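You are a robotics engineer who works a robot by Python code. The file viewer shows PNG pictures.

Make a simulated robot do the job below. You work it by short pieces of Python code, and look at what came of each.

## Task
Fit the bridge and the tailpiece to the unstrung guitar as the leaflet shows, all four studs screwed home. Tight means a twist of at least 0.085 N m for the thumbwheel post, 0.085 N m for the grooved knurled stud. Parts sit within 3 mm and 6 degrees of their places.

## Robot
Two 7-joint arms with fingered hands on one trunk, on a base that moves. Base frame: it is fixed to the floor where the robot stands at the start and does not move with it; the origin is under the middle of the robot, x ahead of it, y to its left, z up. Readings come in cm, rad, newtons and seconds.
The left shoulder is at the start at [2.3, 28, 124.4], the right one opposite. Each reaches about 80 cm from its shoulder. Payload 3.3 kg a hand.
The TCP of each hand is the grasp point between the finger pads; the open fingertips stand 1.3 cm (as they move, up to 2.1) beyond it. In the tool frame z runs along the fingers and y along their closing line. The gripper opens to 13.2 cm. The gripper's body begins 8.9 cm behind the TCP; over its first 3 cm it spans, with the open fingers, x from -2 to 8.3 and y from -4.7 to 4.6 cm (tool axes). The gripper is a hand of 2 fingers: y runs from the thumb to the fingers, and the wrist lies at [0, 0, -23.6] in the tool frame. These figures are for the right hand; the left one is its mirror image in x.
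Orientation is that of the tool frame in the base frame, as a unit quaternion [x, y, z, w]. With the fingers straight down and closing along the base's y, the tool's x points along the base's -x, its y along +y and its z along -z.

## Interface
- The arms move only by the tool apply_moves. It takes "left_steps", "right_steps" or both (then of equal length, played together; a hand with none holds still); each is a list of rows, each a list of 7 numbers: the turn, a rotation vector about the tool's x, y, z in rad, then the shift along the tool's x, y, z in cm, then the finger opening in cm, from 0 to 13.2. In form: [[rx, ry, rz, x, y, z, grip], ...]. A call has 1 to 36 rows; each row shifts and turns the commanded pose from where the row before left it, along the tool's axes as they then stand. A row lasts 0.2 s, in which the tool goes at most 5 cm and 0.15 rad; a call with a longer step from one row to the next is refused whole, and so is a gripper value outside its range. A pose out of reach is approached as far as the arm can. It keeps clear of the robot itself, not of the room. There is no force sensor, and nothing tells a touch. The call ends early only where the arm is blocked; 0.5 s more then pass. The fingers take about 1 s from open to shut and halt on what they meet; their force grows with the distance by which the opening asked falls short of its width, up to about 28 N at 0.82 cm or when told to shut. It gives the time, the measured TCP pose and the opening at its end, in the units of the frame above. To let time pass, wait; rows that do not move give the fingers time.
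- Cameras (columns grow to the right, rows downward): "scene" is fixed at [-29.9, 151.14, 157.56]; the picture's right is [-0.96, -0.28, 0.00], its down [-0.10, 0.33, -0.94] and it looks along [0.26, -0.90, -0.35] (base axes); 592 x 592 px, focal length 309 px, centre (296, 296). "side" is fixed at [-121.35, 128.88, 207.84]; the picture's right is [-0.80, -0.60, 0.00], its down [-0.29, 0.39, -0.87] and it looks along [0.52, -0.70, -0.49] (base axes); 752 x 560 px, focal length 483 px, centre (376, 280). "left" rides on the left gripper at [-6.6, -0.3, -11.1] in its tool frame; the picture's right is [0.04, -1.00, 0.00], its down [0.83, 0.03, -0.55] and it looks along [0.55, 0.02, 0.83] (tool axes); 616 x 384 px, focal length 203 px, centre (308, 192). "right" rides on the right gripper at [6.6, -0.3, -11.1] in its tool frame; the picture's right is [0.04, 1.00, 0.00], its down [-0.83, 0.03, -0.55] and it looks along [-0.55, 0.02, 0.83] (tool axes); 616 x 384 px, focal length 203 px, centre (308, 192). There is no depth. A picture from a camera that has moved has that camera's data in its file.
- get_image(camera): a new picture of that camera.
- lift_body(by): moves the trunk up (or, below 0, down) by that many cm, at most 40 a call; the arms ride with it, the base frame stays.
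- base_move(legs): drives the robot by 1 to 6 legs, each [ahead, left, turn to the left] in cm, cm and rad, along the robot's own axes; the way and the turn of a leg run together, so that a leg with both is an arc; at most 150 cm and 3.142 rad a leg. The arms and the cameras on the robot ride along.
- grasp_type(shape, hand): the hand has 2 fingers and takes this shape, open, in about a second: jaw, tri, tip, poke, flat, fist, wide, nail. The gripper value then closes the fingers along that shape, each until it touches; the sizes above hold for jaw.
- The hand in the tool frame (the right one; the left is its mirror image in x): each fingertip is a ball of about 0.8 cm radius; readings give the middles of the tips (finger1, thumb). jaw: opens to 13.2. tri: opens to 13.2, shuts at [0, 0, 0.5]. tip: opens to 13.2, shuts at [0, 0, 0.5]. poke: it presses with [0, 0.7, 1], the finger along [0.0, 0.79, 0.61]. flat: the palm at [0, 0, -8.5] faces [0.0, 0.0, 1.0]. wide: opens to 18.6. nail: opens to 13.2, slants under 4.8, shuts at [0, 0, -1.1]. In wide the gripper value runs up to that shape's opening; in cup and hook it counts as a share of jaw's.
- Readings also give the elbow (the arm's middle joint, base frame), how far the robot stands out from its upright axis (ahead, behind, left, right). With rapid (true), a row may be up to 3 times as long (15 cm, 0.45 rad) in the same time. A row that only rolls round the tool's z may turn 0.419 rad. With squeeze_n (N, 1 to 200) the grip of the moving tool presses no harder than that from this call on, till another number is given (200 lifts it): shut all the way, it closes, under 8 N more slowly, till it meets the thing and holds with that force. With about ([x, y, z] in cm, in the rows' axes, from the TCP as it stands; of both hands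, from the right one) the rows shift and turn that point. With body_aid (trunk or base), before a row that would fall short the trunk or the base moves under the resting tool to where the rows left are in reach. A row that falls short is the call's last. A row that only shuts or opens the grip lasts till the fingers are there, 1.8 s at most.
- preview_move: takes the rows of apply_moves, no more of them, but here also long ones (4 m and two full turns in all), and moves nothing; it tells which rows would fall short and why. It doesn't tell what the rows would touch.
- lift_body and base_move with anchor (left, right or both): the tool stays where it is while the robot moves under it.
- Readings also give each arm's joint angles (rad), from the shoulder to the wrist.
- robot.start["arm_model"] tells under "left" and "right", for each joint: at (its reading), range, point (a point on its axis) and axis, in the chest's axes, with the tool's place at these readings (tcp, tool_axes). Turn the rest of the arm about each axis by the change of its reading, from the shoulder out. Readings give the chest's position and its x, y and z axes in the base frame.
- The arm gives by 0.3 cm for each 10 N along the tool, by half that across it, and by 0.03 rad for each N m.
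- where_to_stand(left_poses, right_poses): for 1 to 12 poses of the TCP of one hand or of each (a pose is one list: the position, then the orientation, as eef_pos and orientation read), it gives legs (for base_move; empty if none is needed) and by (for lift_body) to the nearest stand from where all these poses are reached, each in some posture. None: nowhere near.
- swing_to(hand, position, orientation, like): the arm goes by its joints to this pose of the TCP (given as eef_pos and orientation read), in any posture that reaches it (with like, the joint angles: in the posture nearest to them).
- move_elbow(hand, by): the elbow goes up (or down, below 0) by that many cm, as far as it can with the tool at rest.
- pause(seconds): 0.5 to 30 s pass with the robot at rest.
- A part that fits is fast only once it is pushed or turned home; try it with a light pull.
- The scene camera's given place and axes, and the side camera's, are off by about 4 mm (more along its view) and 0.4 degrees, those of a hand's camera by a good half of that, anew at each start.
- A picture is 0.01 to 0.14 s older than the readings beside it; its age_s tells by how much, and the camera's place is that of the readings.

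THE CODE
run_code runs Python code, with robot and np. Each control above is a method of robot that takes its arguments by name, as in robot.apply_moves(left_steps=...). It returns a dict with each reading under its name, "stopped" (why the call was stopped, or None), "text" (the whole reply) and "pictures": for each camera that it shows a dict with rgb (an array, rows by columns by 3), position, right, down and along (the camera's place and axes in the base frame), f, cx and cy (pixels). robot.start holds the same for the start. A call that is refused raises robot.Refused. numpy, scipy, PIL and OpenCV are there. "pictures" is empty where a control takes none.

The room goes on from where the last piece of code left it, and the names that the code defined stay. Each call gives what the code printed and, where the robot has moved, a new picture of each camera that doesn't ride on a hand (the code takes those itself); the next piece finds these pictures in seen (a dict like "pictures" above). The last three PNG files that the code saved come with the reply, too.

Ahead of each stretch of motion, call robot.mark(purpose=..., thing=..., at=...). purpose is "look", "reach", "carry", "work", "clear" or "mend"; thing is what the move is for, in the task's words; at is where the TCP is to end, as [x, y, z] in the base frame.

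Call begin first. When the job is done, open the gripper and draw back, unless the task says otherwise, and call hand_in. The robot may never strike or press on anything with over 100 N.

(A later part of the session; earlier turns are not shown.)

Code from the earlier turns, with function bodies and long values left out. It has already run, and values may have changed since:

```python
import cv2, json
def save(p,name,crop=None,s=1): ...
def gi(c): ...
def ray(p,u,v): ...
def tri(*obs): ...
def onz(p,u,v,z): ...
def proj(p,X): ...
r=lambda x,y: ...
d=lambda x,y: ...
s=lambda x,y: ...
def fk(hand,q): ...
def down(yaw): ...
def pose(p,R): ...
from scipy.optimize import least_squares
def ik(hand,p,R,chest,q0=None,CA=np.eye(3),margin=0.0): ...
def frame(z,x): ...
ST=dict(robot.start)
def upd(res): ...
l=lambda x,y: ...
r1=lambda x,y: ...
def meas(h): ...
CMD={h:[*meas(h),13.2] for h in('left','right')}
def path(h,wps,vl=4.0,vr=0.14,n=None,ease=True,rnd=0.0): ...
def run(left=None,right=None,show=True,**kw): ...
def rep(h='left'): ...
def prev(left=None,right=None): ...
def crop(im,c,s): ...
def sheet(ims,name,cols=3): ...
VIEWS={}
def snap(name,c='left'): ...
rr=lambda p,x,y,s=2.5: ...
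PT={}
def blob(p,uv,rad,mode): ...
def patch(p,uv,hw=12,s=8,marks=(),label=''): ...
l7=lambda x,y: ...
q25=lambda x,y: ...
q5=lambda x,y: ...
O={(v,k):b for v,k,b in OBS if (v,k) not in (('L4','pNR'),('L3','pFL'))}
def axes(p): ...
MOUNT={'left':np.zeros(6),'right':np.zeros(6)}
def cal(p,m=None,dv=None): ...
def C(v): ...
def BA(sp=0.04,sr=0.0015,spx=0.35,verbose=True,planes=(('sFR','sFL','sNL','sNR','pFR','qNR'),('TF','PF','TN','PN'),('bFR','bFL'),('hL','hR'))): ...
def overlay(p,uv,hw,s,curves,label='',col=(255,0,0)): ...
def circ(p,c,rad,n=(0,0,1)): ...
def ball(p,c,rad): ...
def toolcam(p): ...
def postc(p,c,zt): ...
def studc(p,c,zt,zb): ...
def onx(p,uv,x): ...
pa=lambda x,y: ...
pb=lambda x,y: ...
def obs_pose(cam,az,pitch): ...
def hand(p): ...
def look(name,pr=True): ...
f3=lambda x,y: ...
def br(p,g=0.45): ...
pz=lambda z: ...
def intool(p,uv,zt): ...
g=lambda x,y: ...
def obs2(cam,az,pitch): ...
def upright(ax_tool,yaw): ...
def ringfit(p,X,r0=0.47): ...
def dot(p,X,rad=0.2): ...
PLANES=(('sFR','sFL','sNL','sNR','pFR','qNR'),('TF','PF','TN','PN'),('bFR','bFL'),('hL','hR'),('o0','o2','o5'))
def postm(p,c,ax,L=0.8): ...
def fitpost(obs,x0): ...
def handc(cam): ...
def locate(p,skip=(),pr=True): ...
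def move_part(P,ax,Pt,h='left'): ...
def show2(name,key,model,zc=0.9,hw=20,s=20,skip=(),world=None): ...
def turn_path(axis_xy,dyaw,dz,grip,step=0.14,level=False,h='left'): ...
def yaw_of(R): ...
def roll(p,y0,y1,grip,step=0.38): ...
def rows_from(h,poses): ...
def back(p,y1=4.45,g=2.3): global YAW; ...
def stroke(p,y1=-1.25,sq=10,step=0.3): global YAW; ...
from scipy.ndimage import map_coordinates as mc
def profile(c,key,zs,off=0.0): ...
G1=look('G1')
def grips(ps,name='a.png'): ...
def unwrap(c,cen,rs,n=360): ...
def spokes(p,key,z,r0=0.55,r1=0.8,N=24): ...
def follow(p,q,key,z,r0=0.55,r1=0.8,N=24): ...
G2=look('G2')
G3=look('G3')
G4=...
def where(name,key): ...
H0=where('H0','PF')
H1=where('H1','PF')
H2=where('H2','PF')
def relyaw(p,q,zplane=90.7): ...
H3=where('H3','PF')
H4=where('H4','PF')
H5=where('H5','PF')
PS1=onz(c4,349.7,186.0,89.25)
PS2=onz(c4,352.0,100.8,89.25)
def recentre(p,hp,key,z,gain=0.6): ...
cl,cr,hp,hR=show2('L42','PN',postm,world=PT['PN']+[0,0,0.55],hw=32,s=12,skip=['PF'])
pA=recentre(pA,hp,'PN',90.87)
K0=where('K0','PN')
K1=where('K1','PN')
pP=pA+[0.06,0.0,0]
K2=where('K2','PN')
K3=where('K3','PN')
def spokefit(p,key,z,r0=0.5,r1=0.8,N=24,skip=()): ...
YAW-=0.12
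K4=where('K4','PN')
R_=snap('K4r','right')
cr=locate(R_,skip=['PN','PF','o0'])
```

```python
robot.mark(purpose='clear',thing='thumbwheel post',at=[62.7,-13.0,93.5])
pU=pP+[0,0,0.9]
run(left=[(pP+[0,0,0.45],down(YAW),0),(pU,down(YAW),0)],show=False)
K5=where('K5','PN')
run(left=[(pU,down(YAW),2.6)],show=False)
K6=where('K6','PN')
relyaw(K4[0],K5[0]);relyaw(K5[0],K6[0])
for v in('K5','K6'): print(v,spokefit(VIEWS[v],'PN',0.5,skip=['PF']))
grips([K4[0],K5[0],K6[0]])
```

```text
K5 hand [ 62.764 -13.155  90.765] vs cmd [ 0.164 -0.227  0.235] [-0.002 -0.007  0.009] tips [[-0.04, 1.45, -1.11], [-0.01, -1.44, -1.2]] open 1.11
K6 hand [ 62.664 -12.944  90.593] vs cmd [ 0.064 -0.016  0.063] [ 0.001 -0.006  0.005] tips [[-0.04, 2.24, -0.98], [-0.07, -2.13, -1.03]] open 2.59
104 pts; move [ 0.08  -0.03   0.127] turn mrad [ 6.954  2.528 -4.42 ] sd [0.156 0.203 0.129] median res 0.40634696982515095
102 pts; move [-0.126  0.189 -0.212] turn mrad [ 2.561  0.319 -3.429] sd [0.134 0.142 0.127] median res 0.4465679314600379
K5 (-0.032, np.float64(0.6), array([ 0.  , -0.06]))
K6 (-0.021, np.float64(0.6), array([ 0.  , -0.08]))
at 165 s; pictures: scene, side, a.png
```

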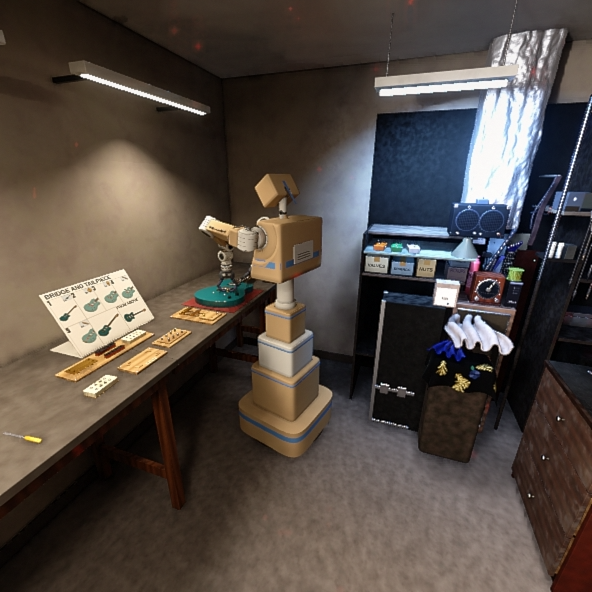

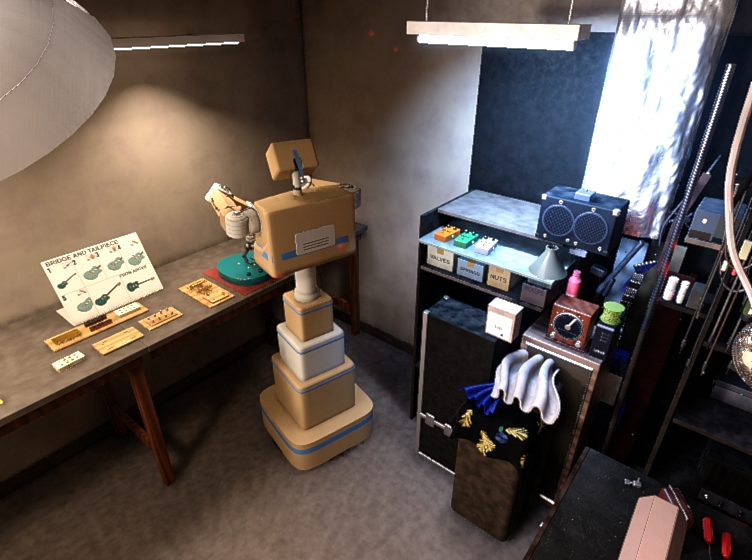

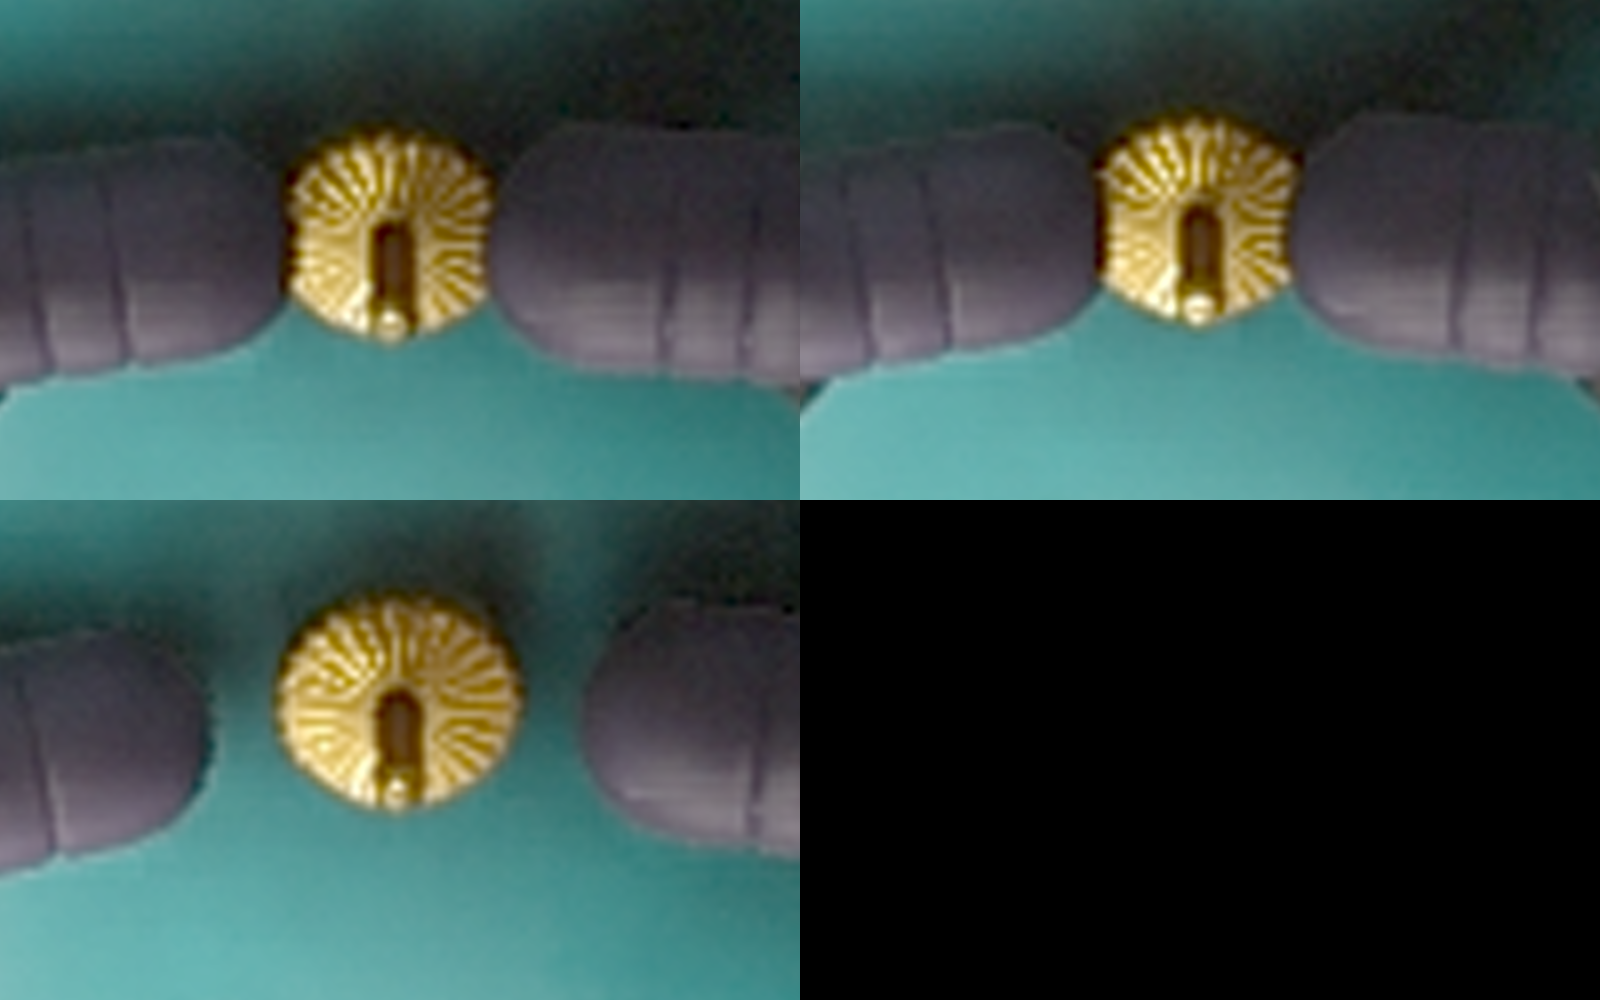

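```python
robot.mark(purpose='reach',thing='grooved knurled stud',at=[float(PS1[0]),float(PS1[1]),89.5])
YS=4.4
ts=np.array([PS1[0]+0.03,PS1[1]+0.12,92.6])
pl=path('left',[(pU+[0,0,3.2],down(YAW),3.0,1.6),([63,-6,97],down(0.0),4.0),([61,15,96],down(YS-0.7),4.5),(ts,down(YS),4.5,2.0)],vr=0.147,rnd=0.8)
print(len(pl))
if len(pl)>36:
    pl=path('left',[(pU+[0,0,3.2],down(YAW),3.0,1.6),([63,-6,97],down(0.0),4.0),([61,15,96],down(YS-1.3),4.5),(ts,down(YS-0.75),4.5,2.0)],vr=0.147,rnd=0.8);print(len(pl))
```

```text
34
at 165 s; pictures: none, as the robot has not moved
```

```python
YS=2.35
pl=path('left',[(pU+[0,0,3.2],down(YAW+0.1),3.0,1.6),([63,-5,96.5],down(0.0),4.0),([61,14.5,95.5],down(YS-0.45),4.5),(ts,down(YS),4.5,2.0)],vr=0.147,rnd=0.8)
print(len(pl));run(left=pl);YAW=YS
res=upd(robot.grasp_type(shape='jaw',hand='left'));CMD['left'][2]=13.2
M0=look('M0');c=cal(M0)
def studm(p,c,ax):
    """c: middle of the head's top"""
    c=np.array(c,float);ax=np.array(ax,float);ax/=np.linalg.norm(ax)
    return [circ(p,c,0.77,ax),circ(p,c-0.45*ax,0.77,ax),circ(p,c-1.22*ax,0.8,ax),circ(p,c-1.4*ax,0.8,ax),circ(p,c-2.15*ax,0.38,ax)]
sheet([overlay(br(c,0.7),proj(c,PS1+[0,0,-0.6]).round(),22,18,studm(c,PS1,[0,0,1])[:4],label=str(proj(c,PS1+[0,0,-0.6]).round())),overlay(br(c,0.7),proj(c,PS2+[0,0,-0.6]).round(),22,18,studm(c,PS2,[0,0,1])[:4])],'a.png')
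save(M0,'l.png',s=2)
```

```text
27
left t 171.3 pos [60.6  18.67 92.7 ] err [ 0.182 -0.025  0.1  ] roterr [-0.002 -0.004  0.006] open 4.18 q [1.77, 1.187, -2.162, 2.206, -1.189, -0.185, 0.478]
M0 hand [60.482 18.555 92.653] vs cmd [ 0.063 -0.14   0.053] [-0.004 -0.005  0.001] tips [[-0.02, 7.41, 0.64], [0.0, -7.34, 0.51]]
at 172 s; pictures: scene, side, a.png, l.png
```

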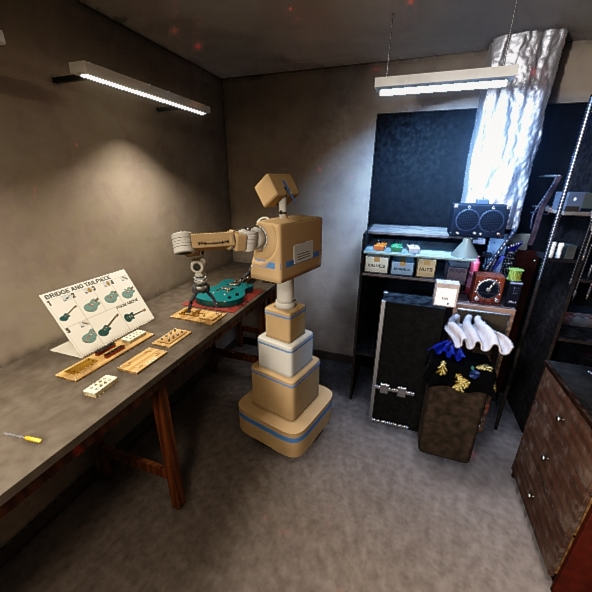

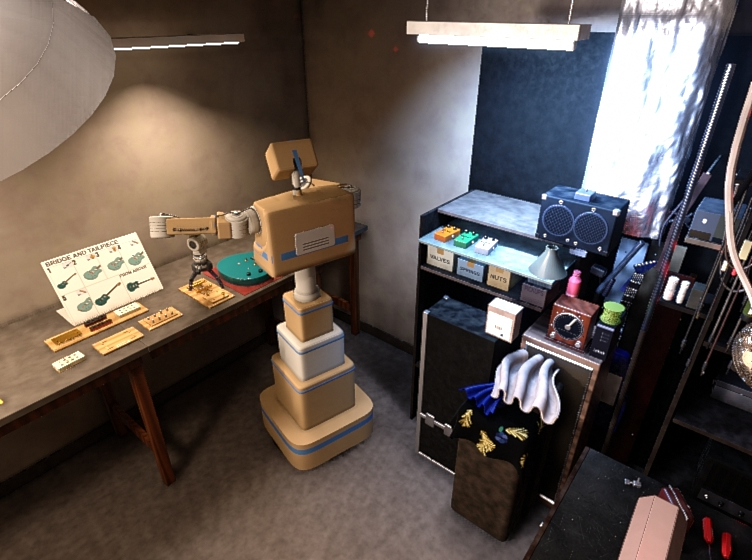

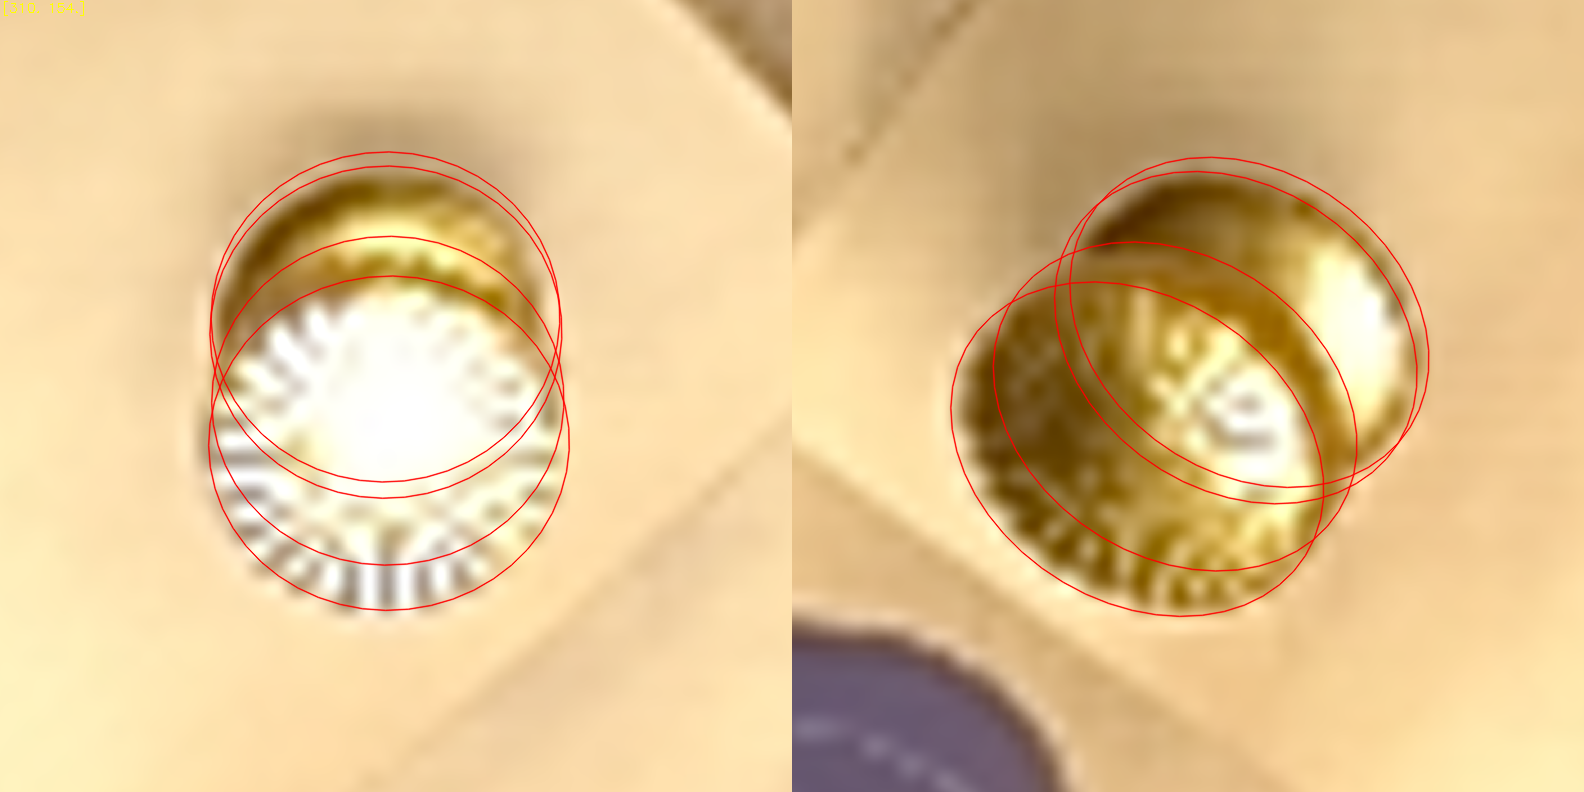

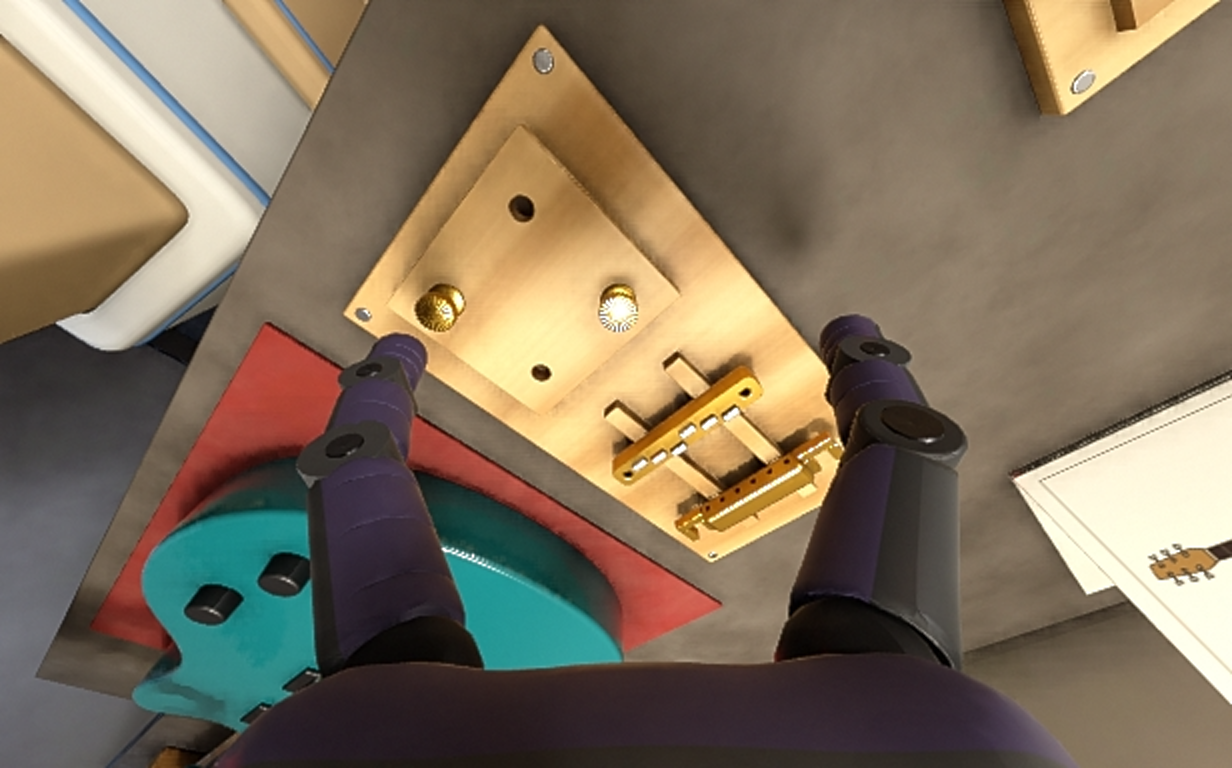

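```python
for k,q in(('sNL',(543,61)),('sNR',(363,315)),('sFR',(712,555))):
    b=blob(M0,np.array(q)/2,{'sNL':7.5,'sNR':5.5,'sFR':3}[k],'wood');print(k,b,proj(c,PT[k]));O[('M0',k)]=b if k!='sFR' else np.array(q)/2
O[('M0','hL')]=np.array([744.5,392])/2;O[('M0','hR')]=np.array([628,474.5])/2
BA(sp=0.08,sr=0.0015,planes=PLANES,verbose=False)
for k in('PF','TF','PN','TN','bFL','hL','hR','sNR'): print(k,PT[k])
print(MOUNT)
c=C('M0');u2=proj(cal(M0),PS2+[0,0,-0.6]).round()
s1=tri((c,309.4,157.0),(C('L4'),349.7,186.0),(C('L1'),219.8,150.2));s2=tri((c,u2[0]-22+(1137-792)/18,u2[1]-22+450/18),(C('L4'),352.0,100.8));print(s1,s2)
print(handc(c)[0]-CMD['left'][0])
```

```text
sNL [271.736  30.572] [271.849  29.253]
sNR [181.617 157.465] [181.337 157.416]
sFR [356.491 278.098] [356.662 277.459]
PF [ 70.1   -13.341  90.767]
TF [70.708 -8.868 90.769]
PN [ 62.725 -13.003  90.773]
TN [62.535 -8.51  90.785]
bFL [62.111 20.412 87.903]
hL [67.423 19.439 88.697]
hR [67.073 12.085 88.739]
sNR [52.701 10.093 86.923]
{'left': array([-0.222,  0.072,  0.083, -0.001,  0.003,  0.002]), 'right': array([ 0.021,  0.004, -0.173,  0.001,  0.   , -0.001])}
(array([60.377, 18.565, 89.23 ]), [0.03, 0.0, 0.03]) (array([55.152, 13.771, 89.218]), [0.01, 0.01])
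[ 0.062 -0.105  0.116]
at 172 s; pictures: none, as the robot has not moved
```

```python
PS1=s1[0];PS2=s2[0]
pS=np.array([60.315,18.67,89.53]);z0=CMD['left'][0]
pl=[(z0+(pS-z0)*t,down(YS),g) for t,g in((0.02,10),(0.08,6.5),(0.2,3.5),(0.42,2.7),(0.68,2.7),(0.9,2.7),(1,2.7))]
run(left=pl)
M1=look('M1');t=toolcam(M1)
sheet([overlay(br(M1,0.6),np.array([311,186]),50,12,[ball(t,x,0.8) for x in M1['tips']]+[[proj(t,[0,0,z]) for z in(0.3,0.5,1.7)]]+studm(t,[0,0,0.37],[0,0,-1])[:1])[250:950]],'a.png')
```

```text
left t 175.5 pos [60.42 18.67 89.5 ] err [ 0.105  0.    -0.03 ] roterr [-0.003 -0.001  0.003] open 2.62 q [1.639, 1.166, -2.14, 2.145, -1.114, -0.253, 0.424]
M1 hand [60.355 18.596 89.49 ] vs cmd [ 0.04  -0.074 -0.04 ] [-0.005 -0.004  0.002] tips [[0.02, 2.15, 0.54], [-0.06, -2.16, 0.5]]
at 175 s; pictures: scene, side, a.png
```

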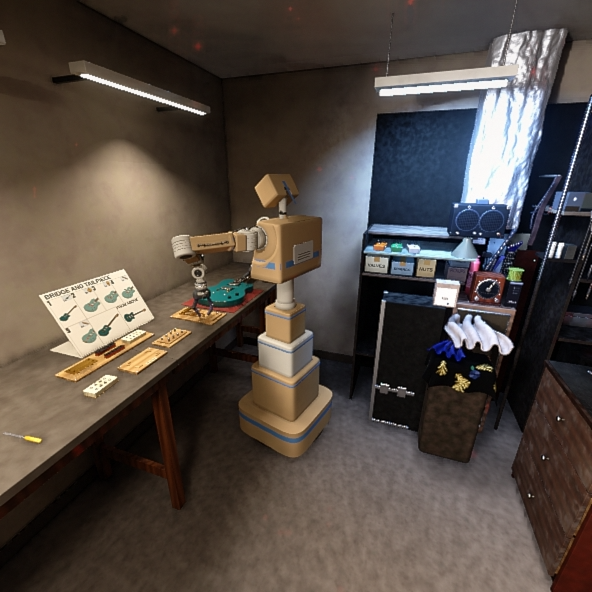

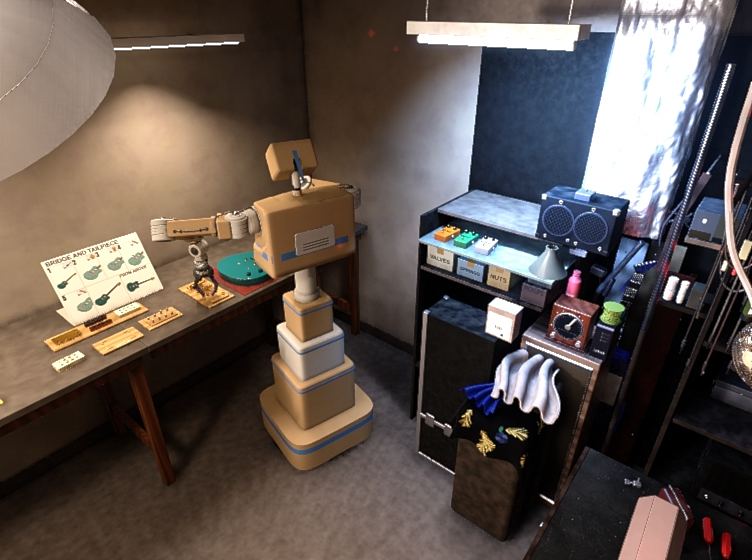

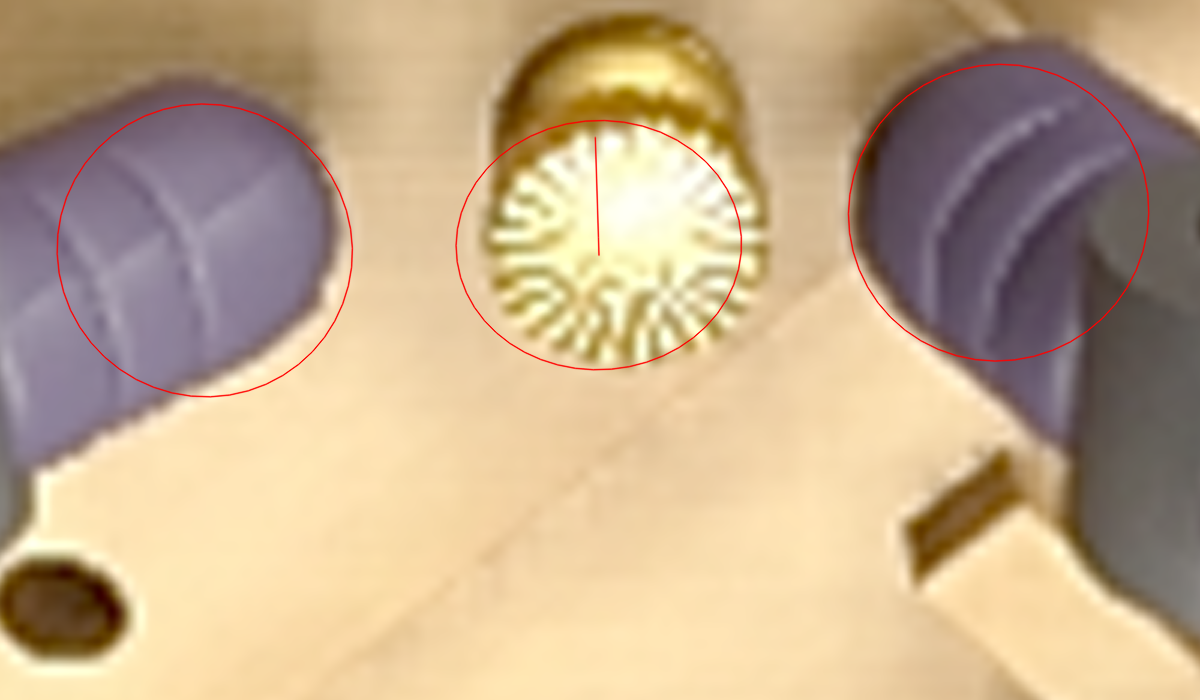

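```python
pS=pS+down(YS).apply([0.07,-0.15,0])+[0,0,0.08]
run(left=[(pS,down(YS),2.7)],show=False)
run(left=[(pS,down(YS),0)],squeeze_n=12)
M2=look('M2')
if 1.0<ST['left_opening']<1.7:
    robot.mark(purpose='carry',thing='grooved knurled stud',at=[70.7,-8.9,93.0])
    run(left=[(pS+[0,0,z],down(YS),0.0) for z in (0.4,1.1,1.9,2.8)])
M3=look('M3')
grips([M2,M3])
```

```text
left t 177.1 pos [60.54 18.8  89.64] err [0.069 0.074 0.03 ] roterr [-0.003 -0.001  0.003] open 0.96 q [1.641, 1.166, -2.138, 2.138, -1.115, -0.248, 0.419]
M2 hand [60.656 18.679 89.585] vs cmd [ 0.185 -0.046 -0.025] [-0.005 -0.003  0.002] tips [[0.01, 1.33, 0.5], [0.03, -1.17, 0.5]]
M3 hand [60.656 18.679 89.585] vs cmd [ 0.185 -0.046 -0.025] [-0.005 -0.003  0.002] tips [[0.01, 1.33, 0.5], [0.03, -1.17, 0.5]]
at 177 s; pictures: scene, side, a.png
```

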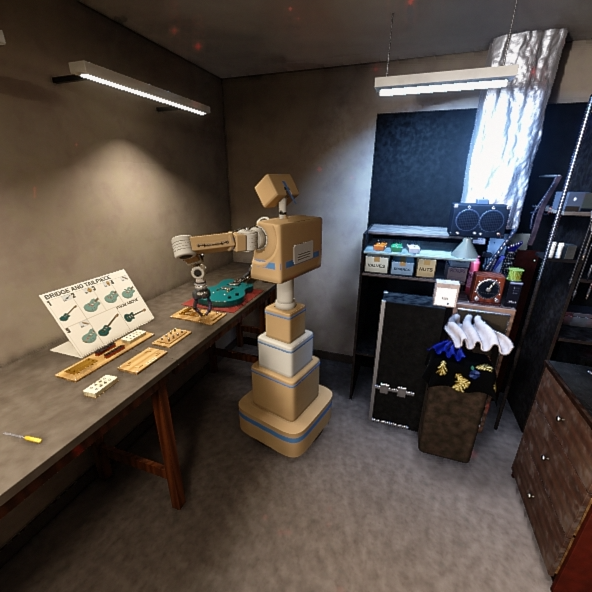

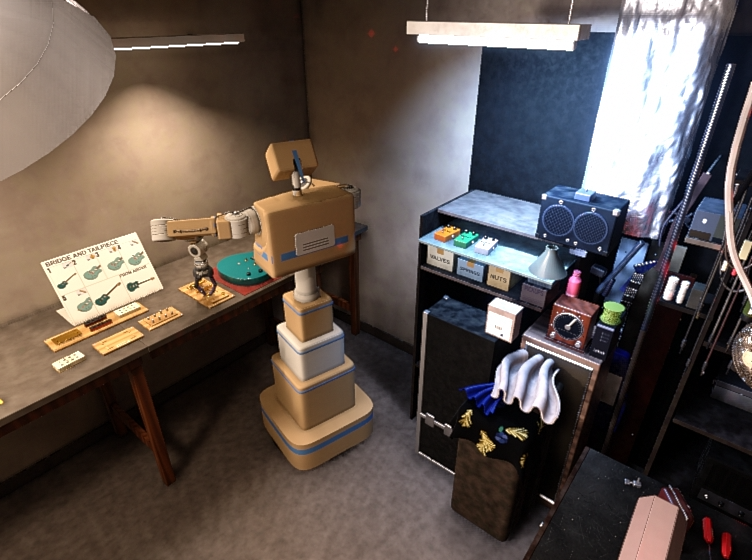

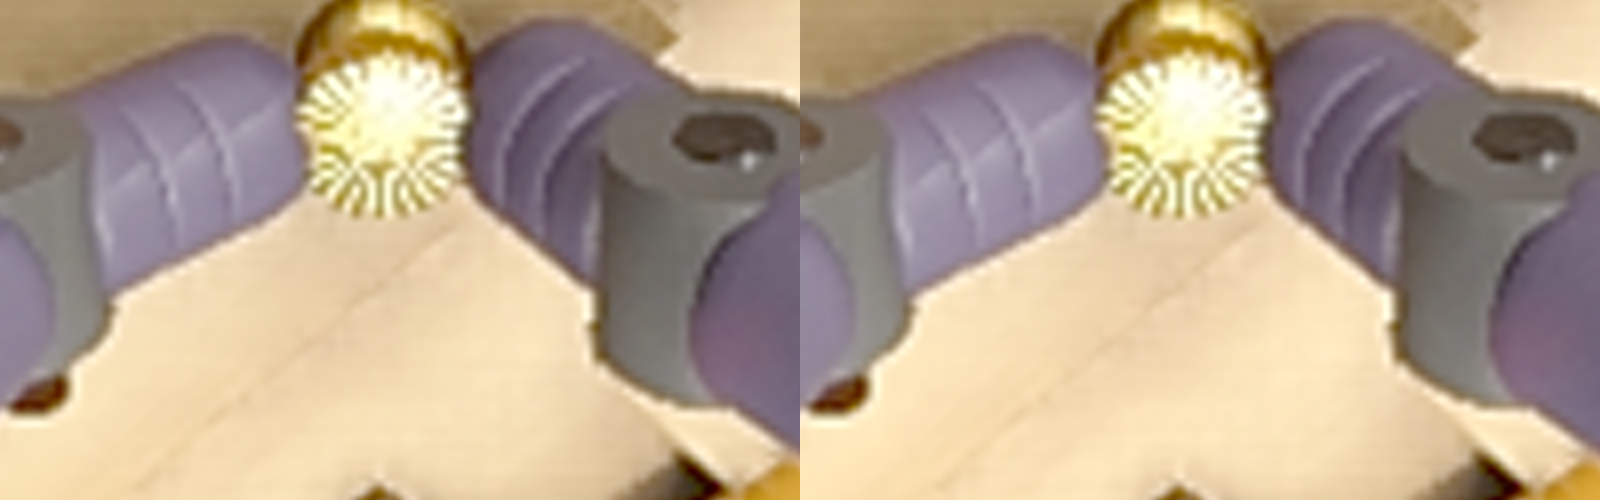

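```python
robot.mark(purpose='carry',thing='grooved knurled stud',at=[70.7,-8.9,93.0])
run(left=[(pS+[0,0,z],down(YS),0.0) for z in (0.4,1.1,1.9,2.8)],show=False)
M3=look('M3');print(ST['left_opening'])
grips([M2,M3],'b.png')
```

```text
M3 hand [60.441 18.762 92.46 ] vs cmd [-0.03   0.037  0.05 ] [-0.004 -0.004  0.002] tips [[0.01, 1.33, 0.5], [0.0, -1.25, 0.38]]
1.0
at 178 s; pictures: scene, side, b.png
```

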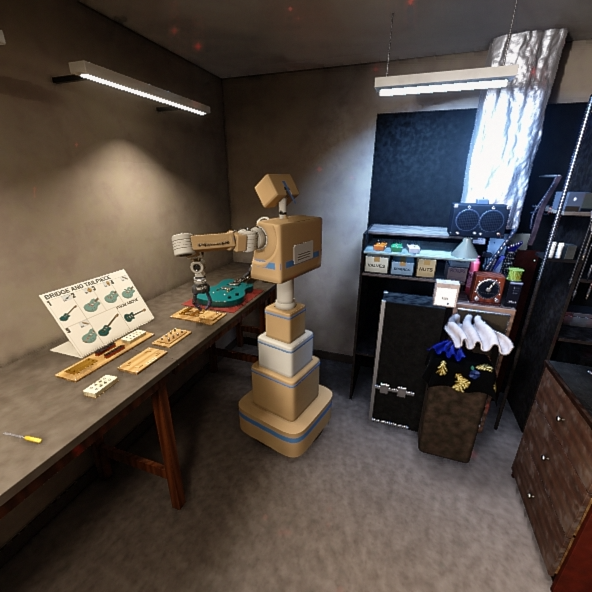

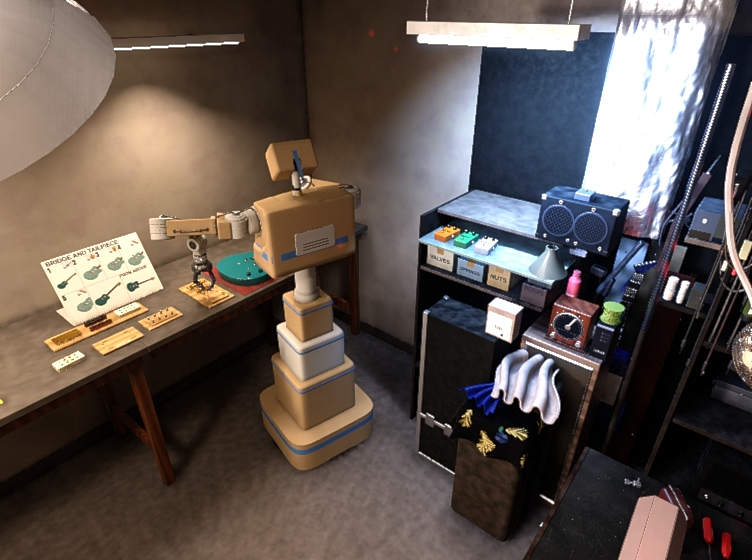

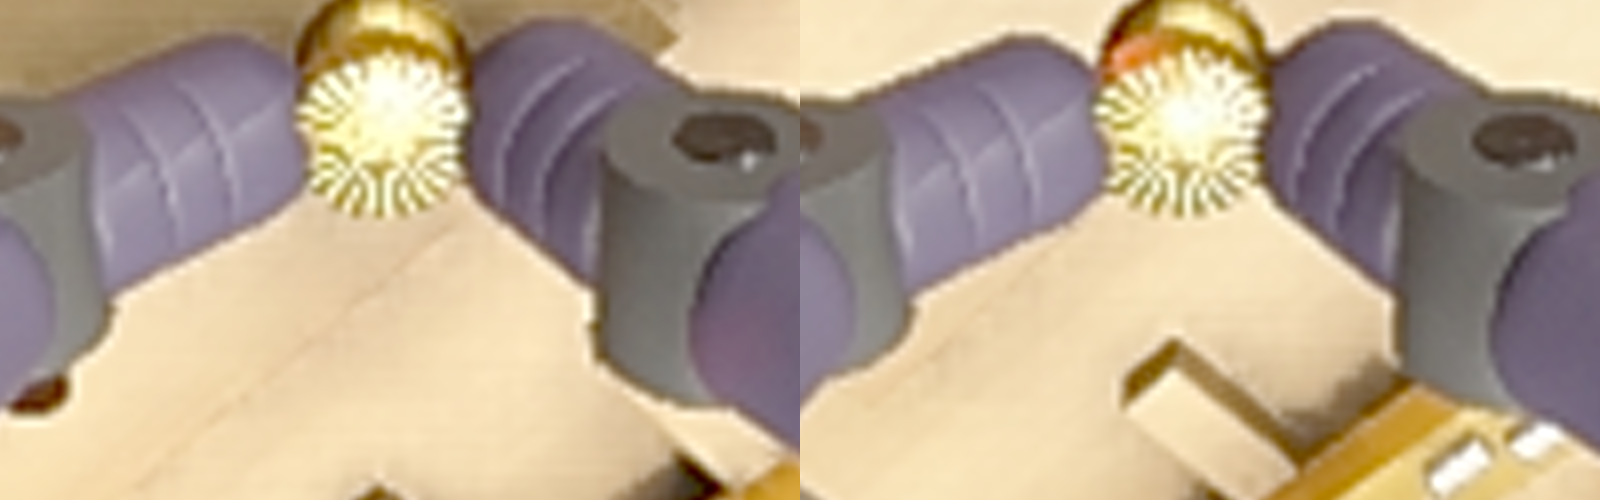

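```python
ct=intool(M3,(261+(1182-800)/8,140+(150+137)/8),0.38);at=np.array([0,0,-1.0]);print(ct)
Y3=4.3
tgt=np.array([*PT['TF'][:2],91.8])-down(Y3).apply(ct-2.15*at)-np.array([0.08,0.03,0.03]);print(tgt)
pl=path('left',[([61.3,16,96.3],down(YS+0.3),0,2.2),([69.5,-5.5,97],down(Y3-0.2),0,3.0),(tgt,down(Y3),0,1.5)],rnd=1.0,vr=0.147)
run(left=pl);YAW=Y3
cl,cr,hp,hR=show2('M4','TF',studm,zc=2.0,skip=['PF','PN'],hw=24,s=17)
```

```text
[-0.127  0.135  0.38 ]
[70.556 -8.727 94.3  ]
left t 182.1 pos [70.7  -8.82 94.5 ] err [ 0.144 -0.093  0.2  ] roterr [-0.003 -0.002  0.007] open 1.0 q [1.662, 0.19, -1.93, 1.309, -1.255, 0.161, 2.595]
M4 hand [70.755 -8.786 94.49 ] vs cmd [ 0.199 -0.059  0.19 ] [-0.001 -0.005  0.005] tips [[0.03, 1.34, 0.56], [0.0, -1.25, 0.38]]
 located left [-0.09  -0.017  0.018] [('TN', 0.0)]
 located right [ 0.016  0.068 -0.14 ] [('TN', 0.1), ('o5', 0.1)]
hand [70.662 -8.803 94.507] [ 0.106 -0.076  0.207]
part [70.737 -8.973 94.128] [-0.005  0.001  1.   ] rel [ 0.029 -0.106  3.359]
at 182 s; pictures: scene, side, a.png
```

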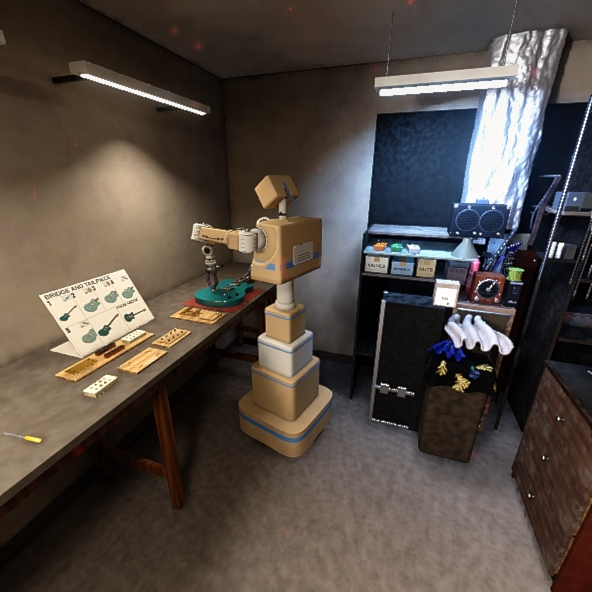

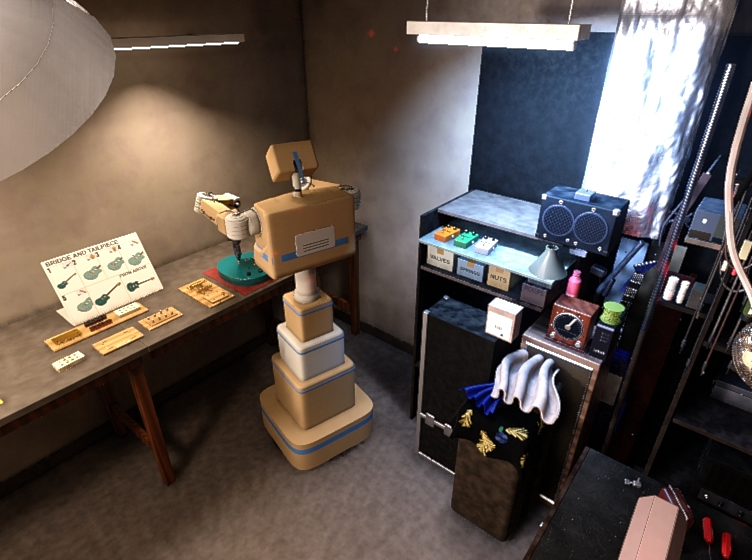

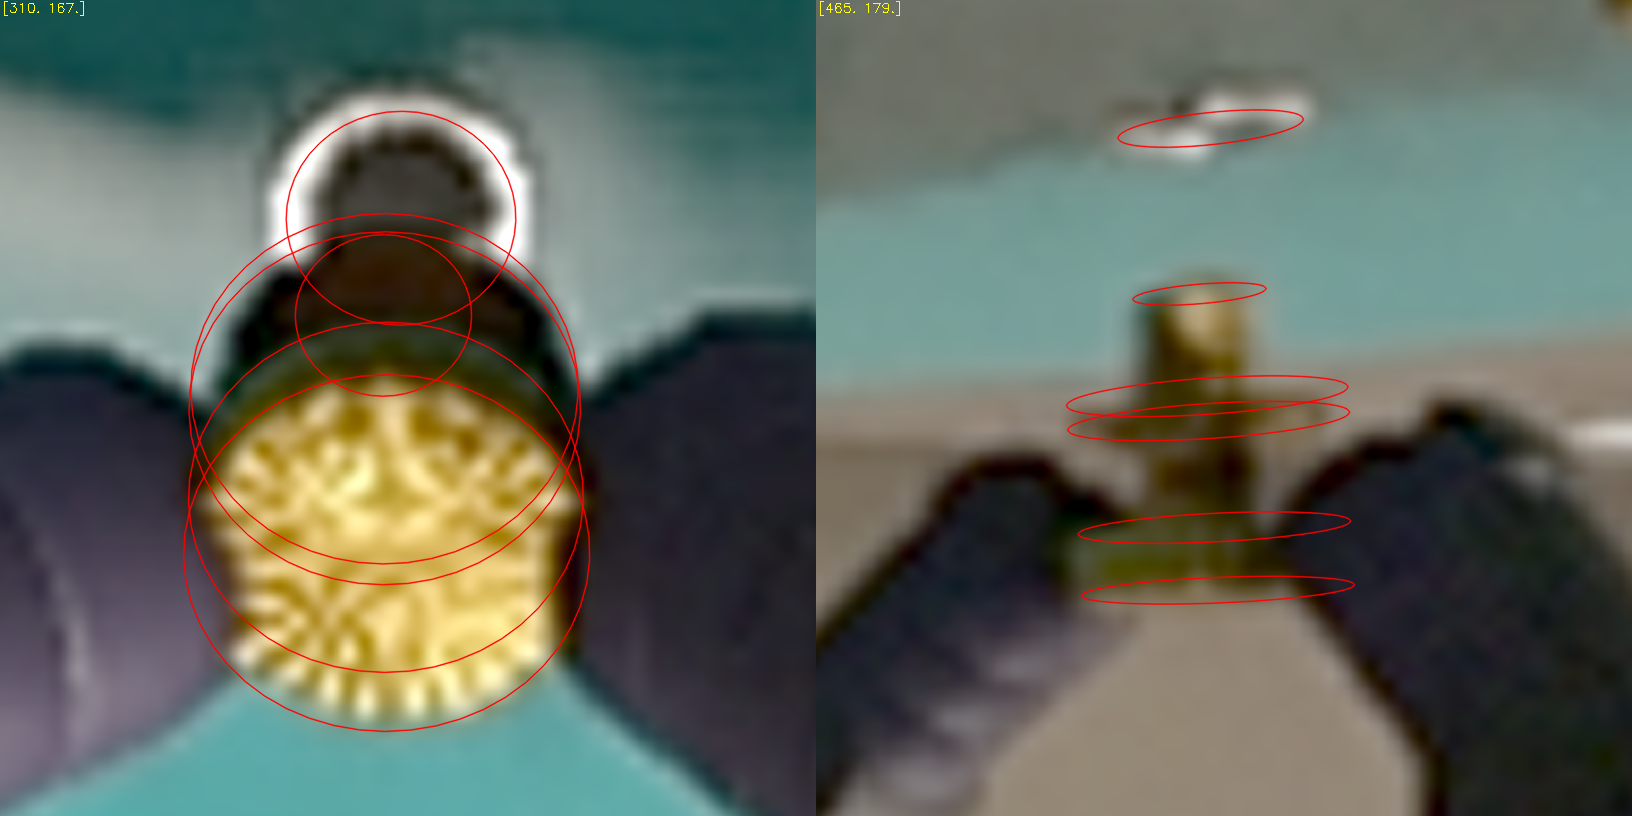

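```python
def studm(p,c,ax):
    c=np.array(c,float);ax=np.array(ax,float);ax/=np.linalg.norm(ax)
    return [circ(p,c,0.75,ax),circ(p,c-0.45*ax,0.75,ax),circ(p,c-1.15*ax,0.72,ax),circ(p,c-1.32*ax,0.72,ax),circ(p,c-2.15*ax,0.36,ax)]
pn_=CMD['left'][0]+[-0.04,0.125,-0.95]
run(left=path('left',[(pn_,down(Y3),0)],vl=0.5))
cl,cr,hp,hR=show2('M5','TF',studm,zc=1.3,skip=['PF','PN'],hw=24,s=17)
```

```text
left t 183.2 pos [70.75 -8.77 93.57] err [ 0.234 -0.168  0.22 ] roterr [-0.003 -0.002  0.007] open 0.97 q [1.641, 0.192, -1.937, 1.306, -1.239, 0.143, 2.592]
M5 hand [70.653 -8.806 93.38 ] vs cmd [ 0.138 -0.204  0.03 ] [-0.001 -0.006  0.003] tips [[0.03, 1.34, 0.56], [0.01, -1.29, 0.58]]
 located left [-0.06   0.119  0.062] [('TN', 0.0)]
 located right [-0.017  0.009 -0.124] [('TN', 0.1), ('o5', 0.1)]
hand [70.591 -8.684 93.443] [ 0.075 -0.082  0.093]
part [70.666 -8.855 93.063] [-0.006  0.001  1.   ] rel [-0.042  0.012  2.294]
at 183 s; pictures: scene, side, a.png
```

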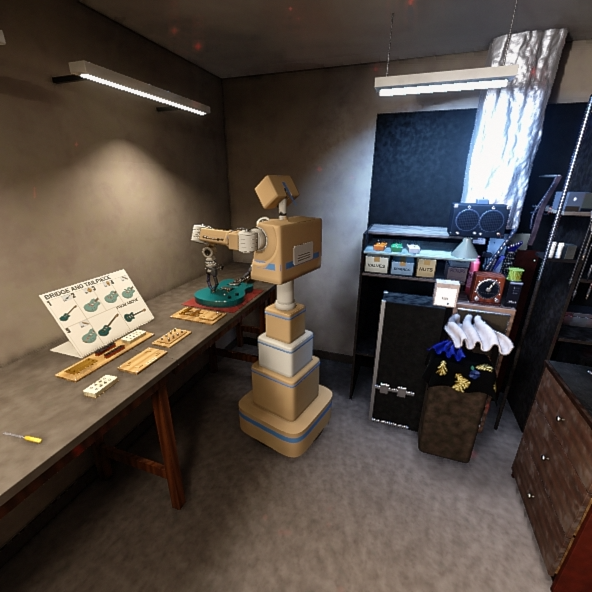

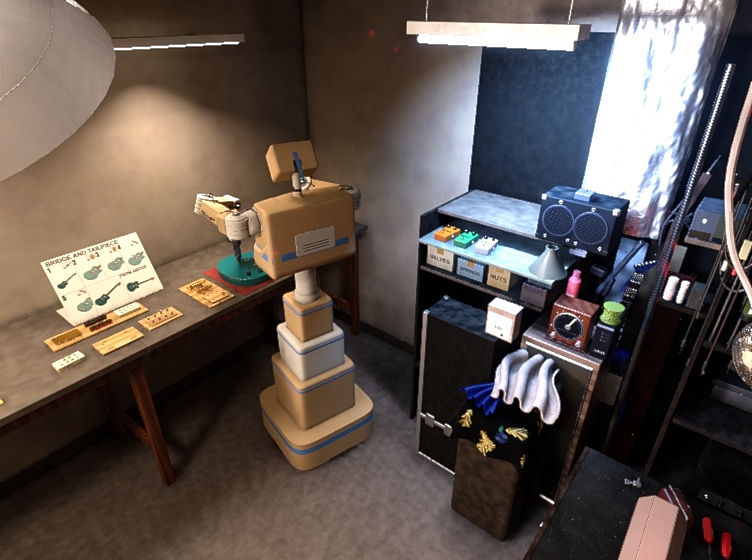

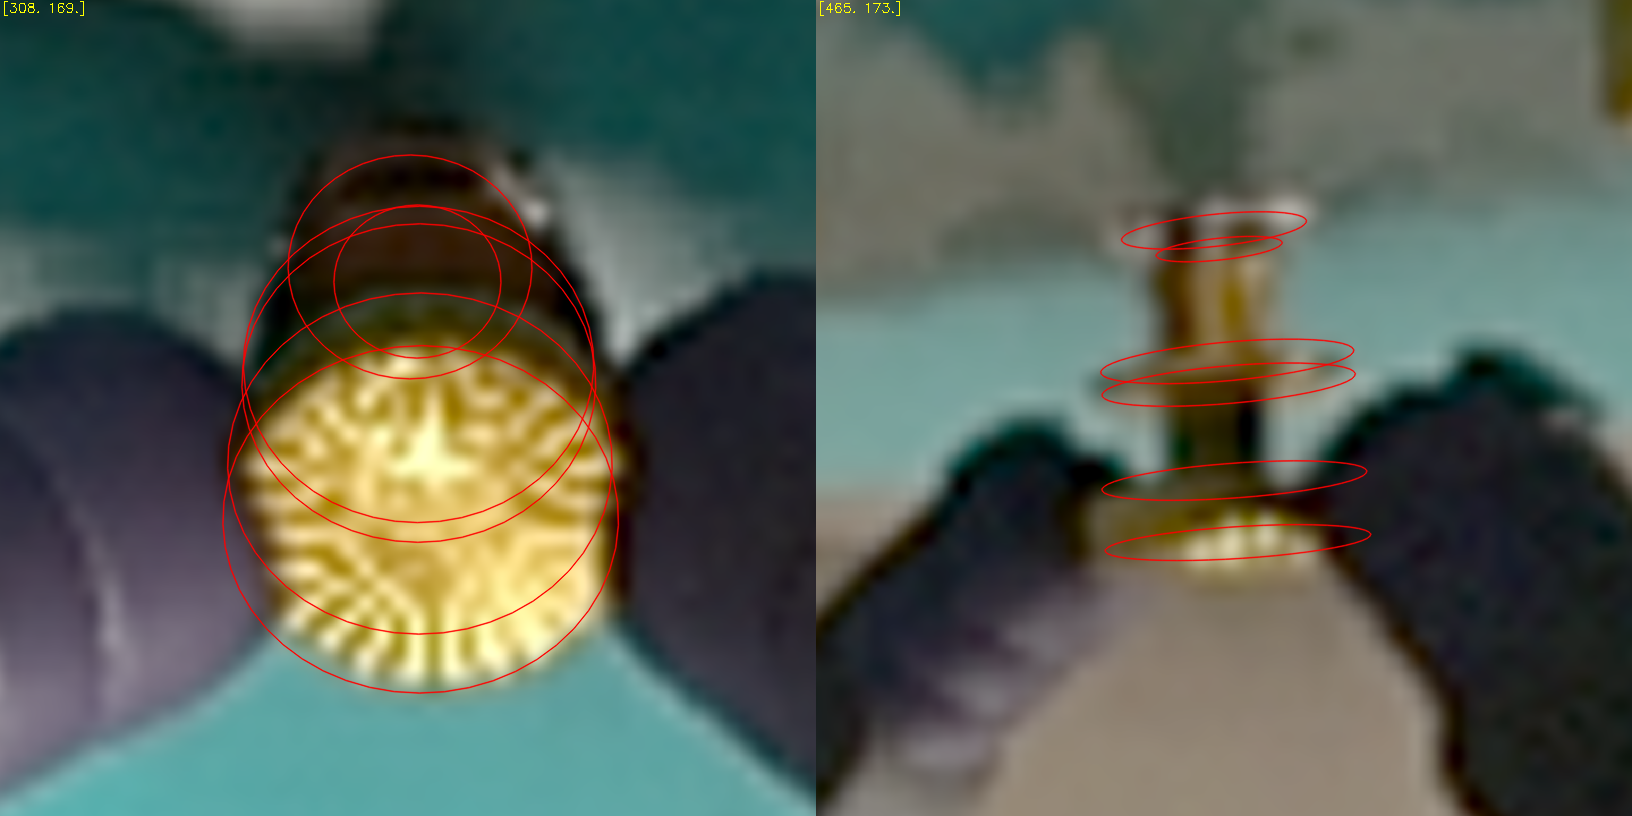

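```python
def goldfit(p,X,rad):
    im=p['rgb'].astype(np.float32);g_=cv2.GaussianBlur((im[...,0]-im[...,2])/(im[...,0]+im[...,2]+30),(0,0),0.6)
    u0=proj(p,X);inn=np.array(circ(p,X,rad-0.08))[:-1]-u0;out=np.array(circ(p,X,rad+0.1))[:-1]-u0
    s=lambda pts,u:mc(g_,[(pts+u)[:,1]-0.5,(pts+u)[:,0]-0.5],order=1,mode='nearest')
    sc=lambda u:np.mean(np.clip(s(inn,u),-0.1,0.25)-np.clip(s(out,u),-0.1,0.25))
    best=u0
    for st,n in((0.5,7),(0.1,5)):
        cand=[best+st*np.array([i,j]) for i in range(-n,n+1) for j in range(-n,n+1)];best=cand[int(np.argmax([sc(u) for u in cand]))]
    return best,sc(best)
DISC={'wF':(PT['PF']+[0,0,0.47],0.9),'wN':(PT['PN']+[0,0,0.47],0.9)};GONE={'PF','PN'}
def locate(p,skip=(),pr=True):
    c=cal(p);obs=[]
    for k in ('PF','TF','PN','TN','o0','o2','o5',*(DISC if p['cam']=='left' else ())):
        if k in skip or k in GONE or (p['cam']=='right' and k=='TF'): continue
        X=DISC[k][0] if k in DISC else PT[k]
        if (X-c['position'])@c['along']<3: continue
        u=proj(c,X)
        if not(8<u[0]<608 and 8<u[1]<376): continue
        if k in DISC: uv,sc=goldfit(c,X,DISC[k][1]);ok=sc>0.17;w=0.5
        elif k[0]=='o': uv,sc=dot(c,X,0.17);ok=sc>0.17;w=0.25
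        else: uv,sc=ringfit(c,X,0.53);ok=sc>(5.5 if p['cam']=='left' else 3.5);w=0.25
        if ok: obs.append((k,X,uv,w))
    def f(dv):
        q=cal(p,dv=dv);return np.concatenate([(proj(q,X)-uv)/w for k,X,uv,w in obs]+[dv/np.array([.1]*3+[.0015]*3)])
    s_=least_squares(f,np.zeros(6),loss='cauchy',f_scale=1.5)
    if pr: print(' located',p['cam'],s_.x[:3],[(o[0],round(float(np.linalg.norm(s_.fun[2*i:2*i+2])*o[3]),1)) for i,o in enumerate(obs)])
    return cal(p,dv=s_.x)
p_in=pn_+[0.05,-0.025,-0.65]
run(left=path('left',[(pn_+[0.05,-0.025,-0.12],down(Y3),0),(p_in,down(Y3),0)],vl=0.3))
cl,cr,hp,hR=show2('M6','TF',studm,zc=1.1,hw=24,s=17)
```

```text
left t 184.5 pos [70.81 -8.73 92.9 ] err [ 0.244 -0.103  0.2  ] roterr [-0.003 -0.002  0.007] open 0.98 q [1.627, 0.185, -1.944, 1.283, -1.23, 0.141, 2.578]
M6 hand [70.724 -8.834 92.869] vs cmd [ 0.159 -0.207  0.169] [-0.    -0.003  0.003] tips [[0.03, 1.34, 0.56], [0.01, -1.29, 0.58]]
 located left [0.014 0.117 0.066] [('TN', 0.0), ('wF', 0.5), ('wN', 0.9)]
 located right [ 0.009  0.032 -0.128] [('TN', 0.2), ('o5', 0.1)]
hand [70.742 -8.716 92.936] [ 0.176 -0.089  0.236]
part [70.816 -8.887 92.556] [-0.003 -0.     1.   ] rel [ 0.108 -0.019  1.787]
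at 184 s; pictures: scene, side, a.png
```

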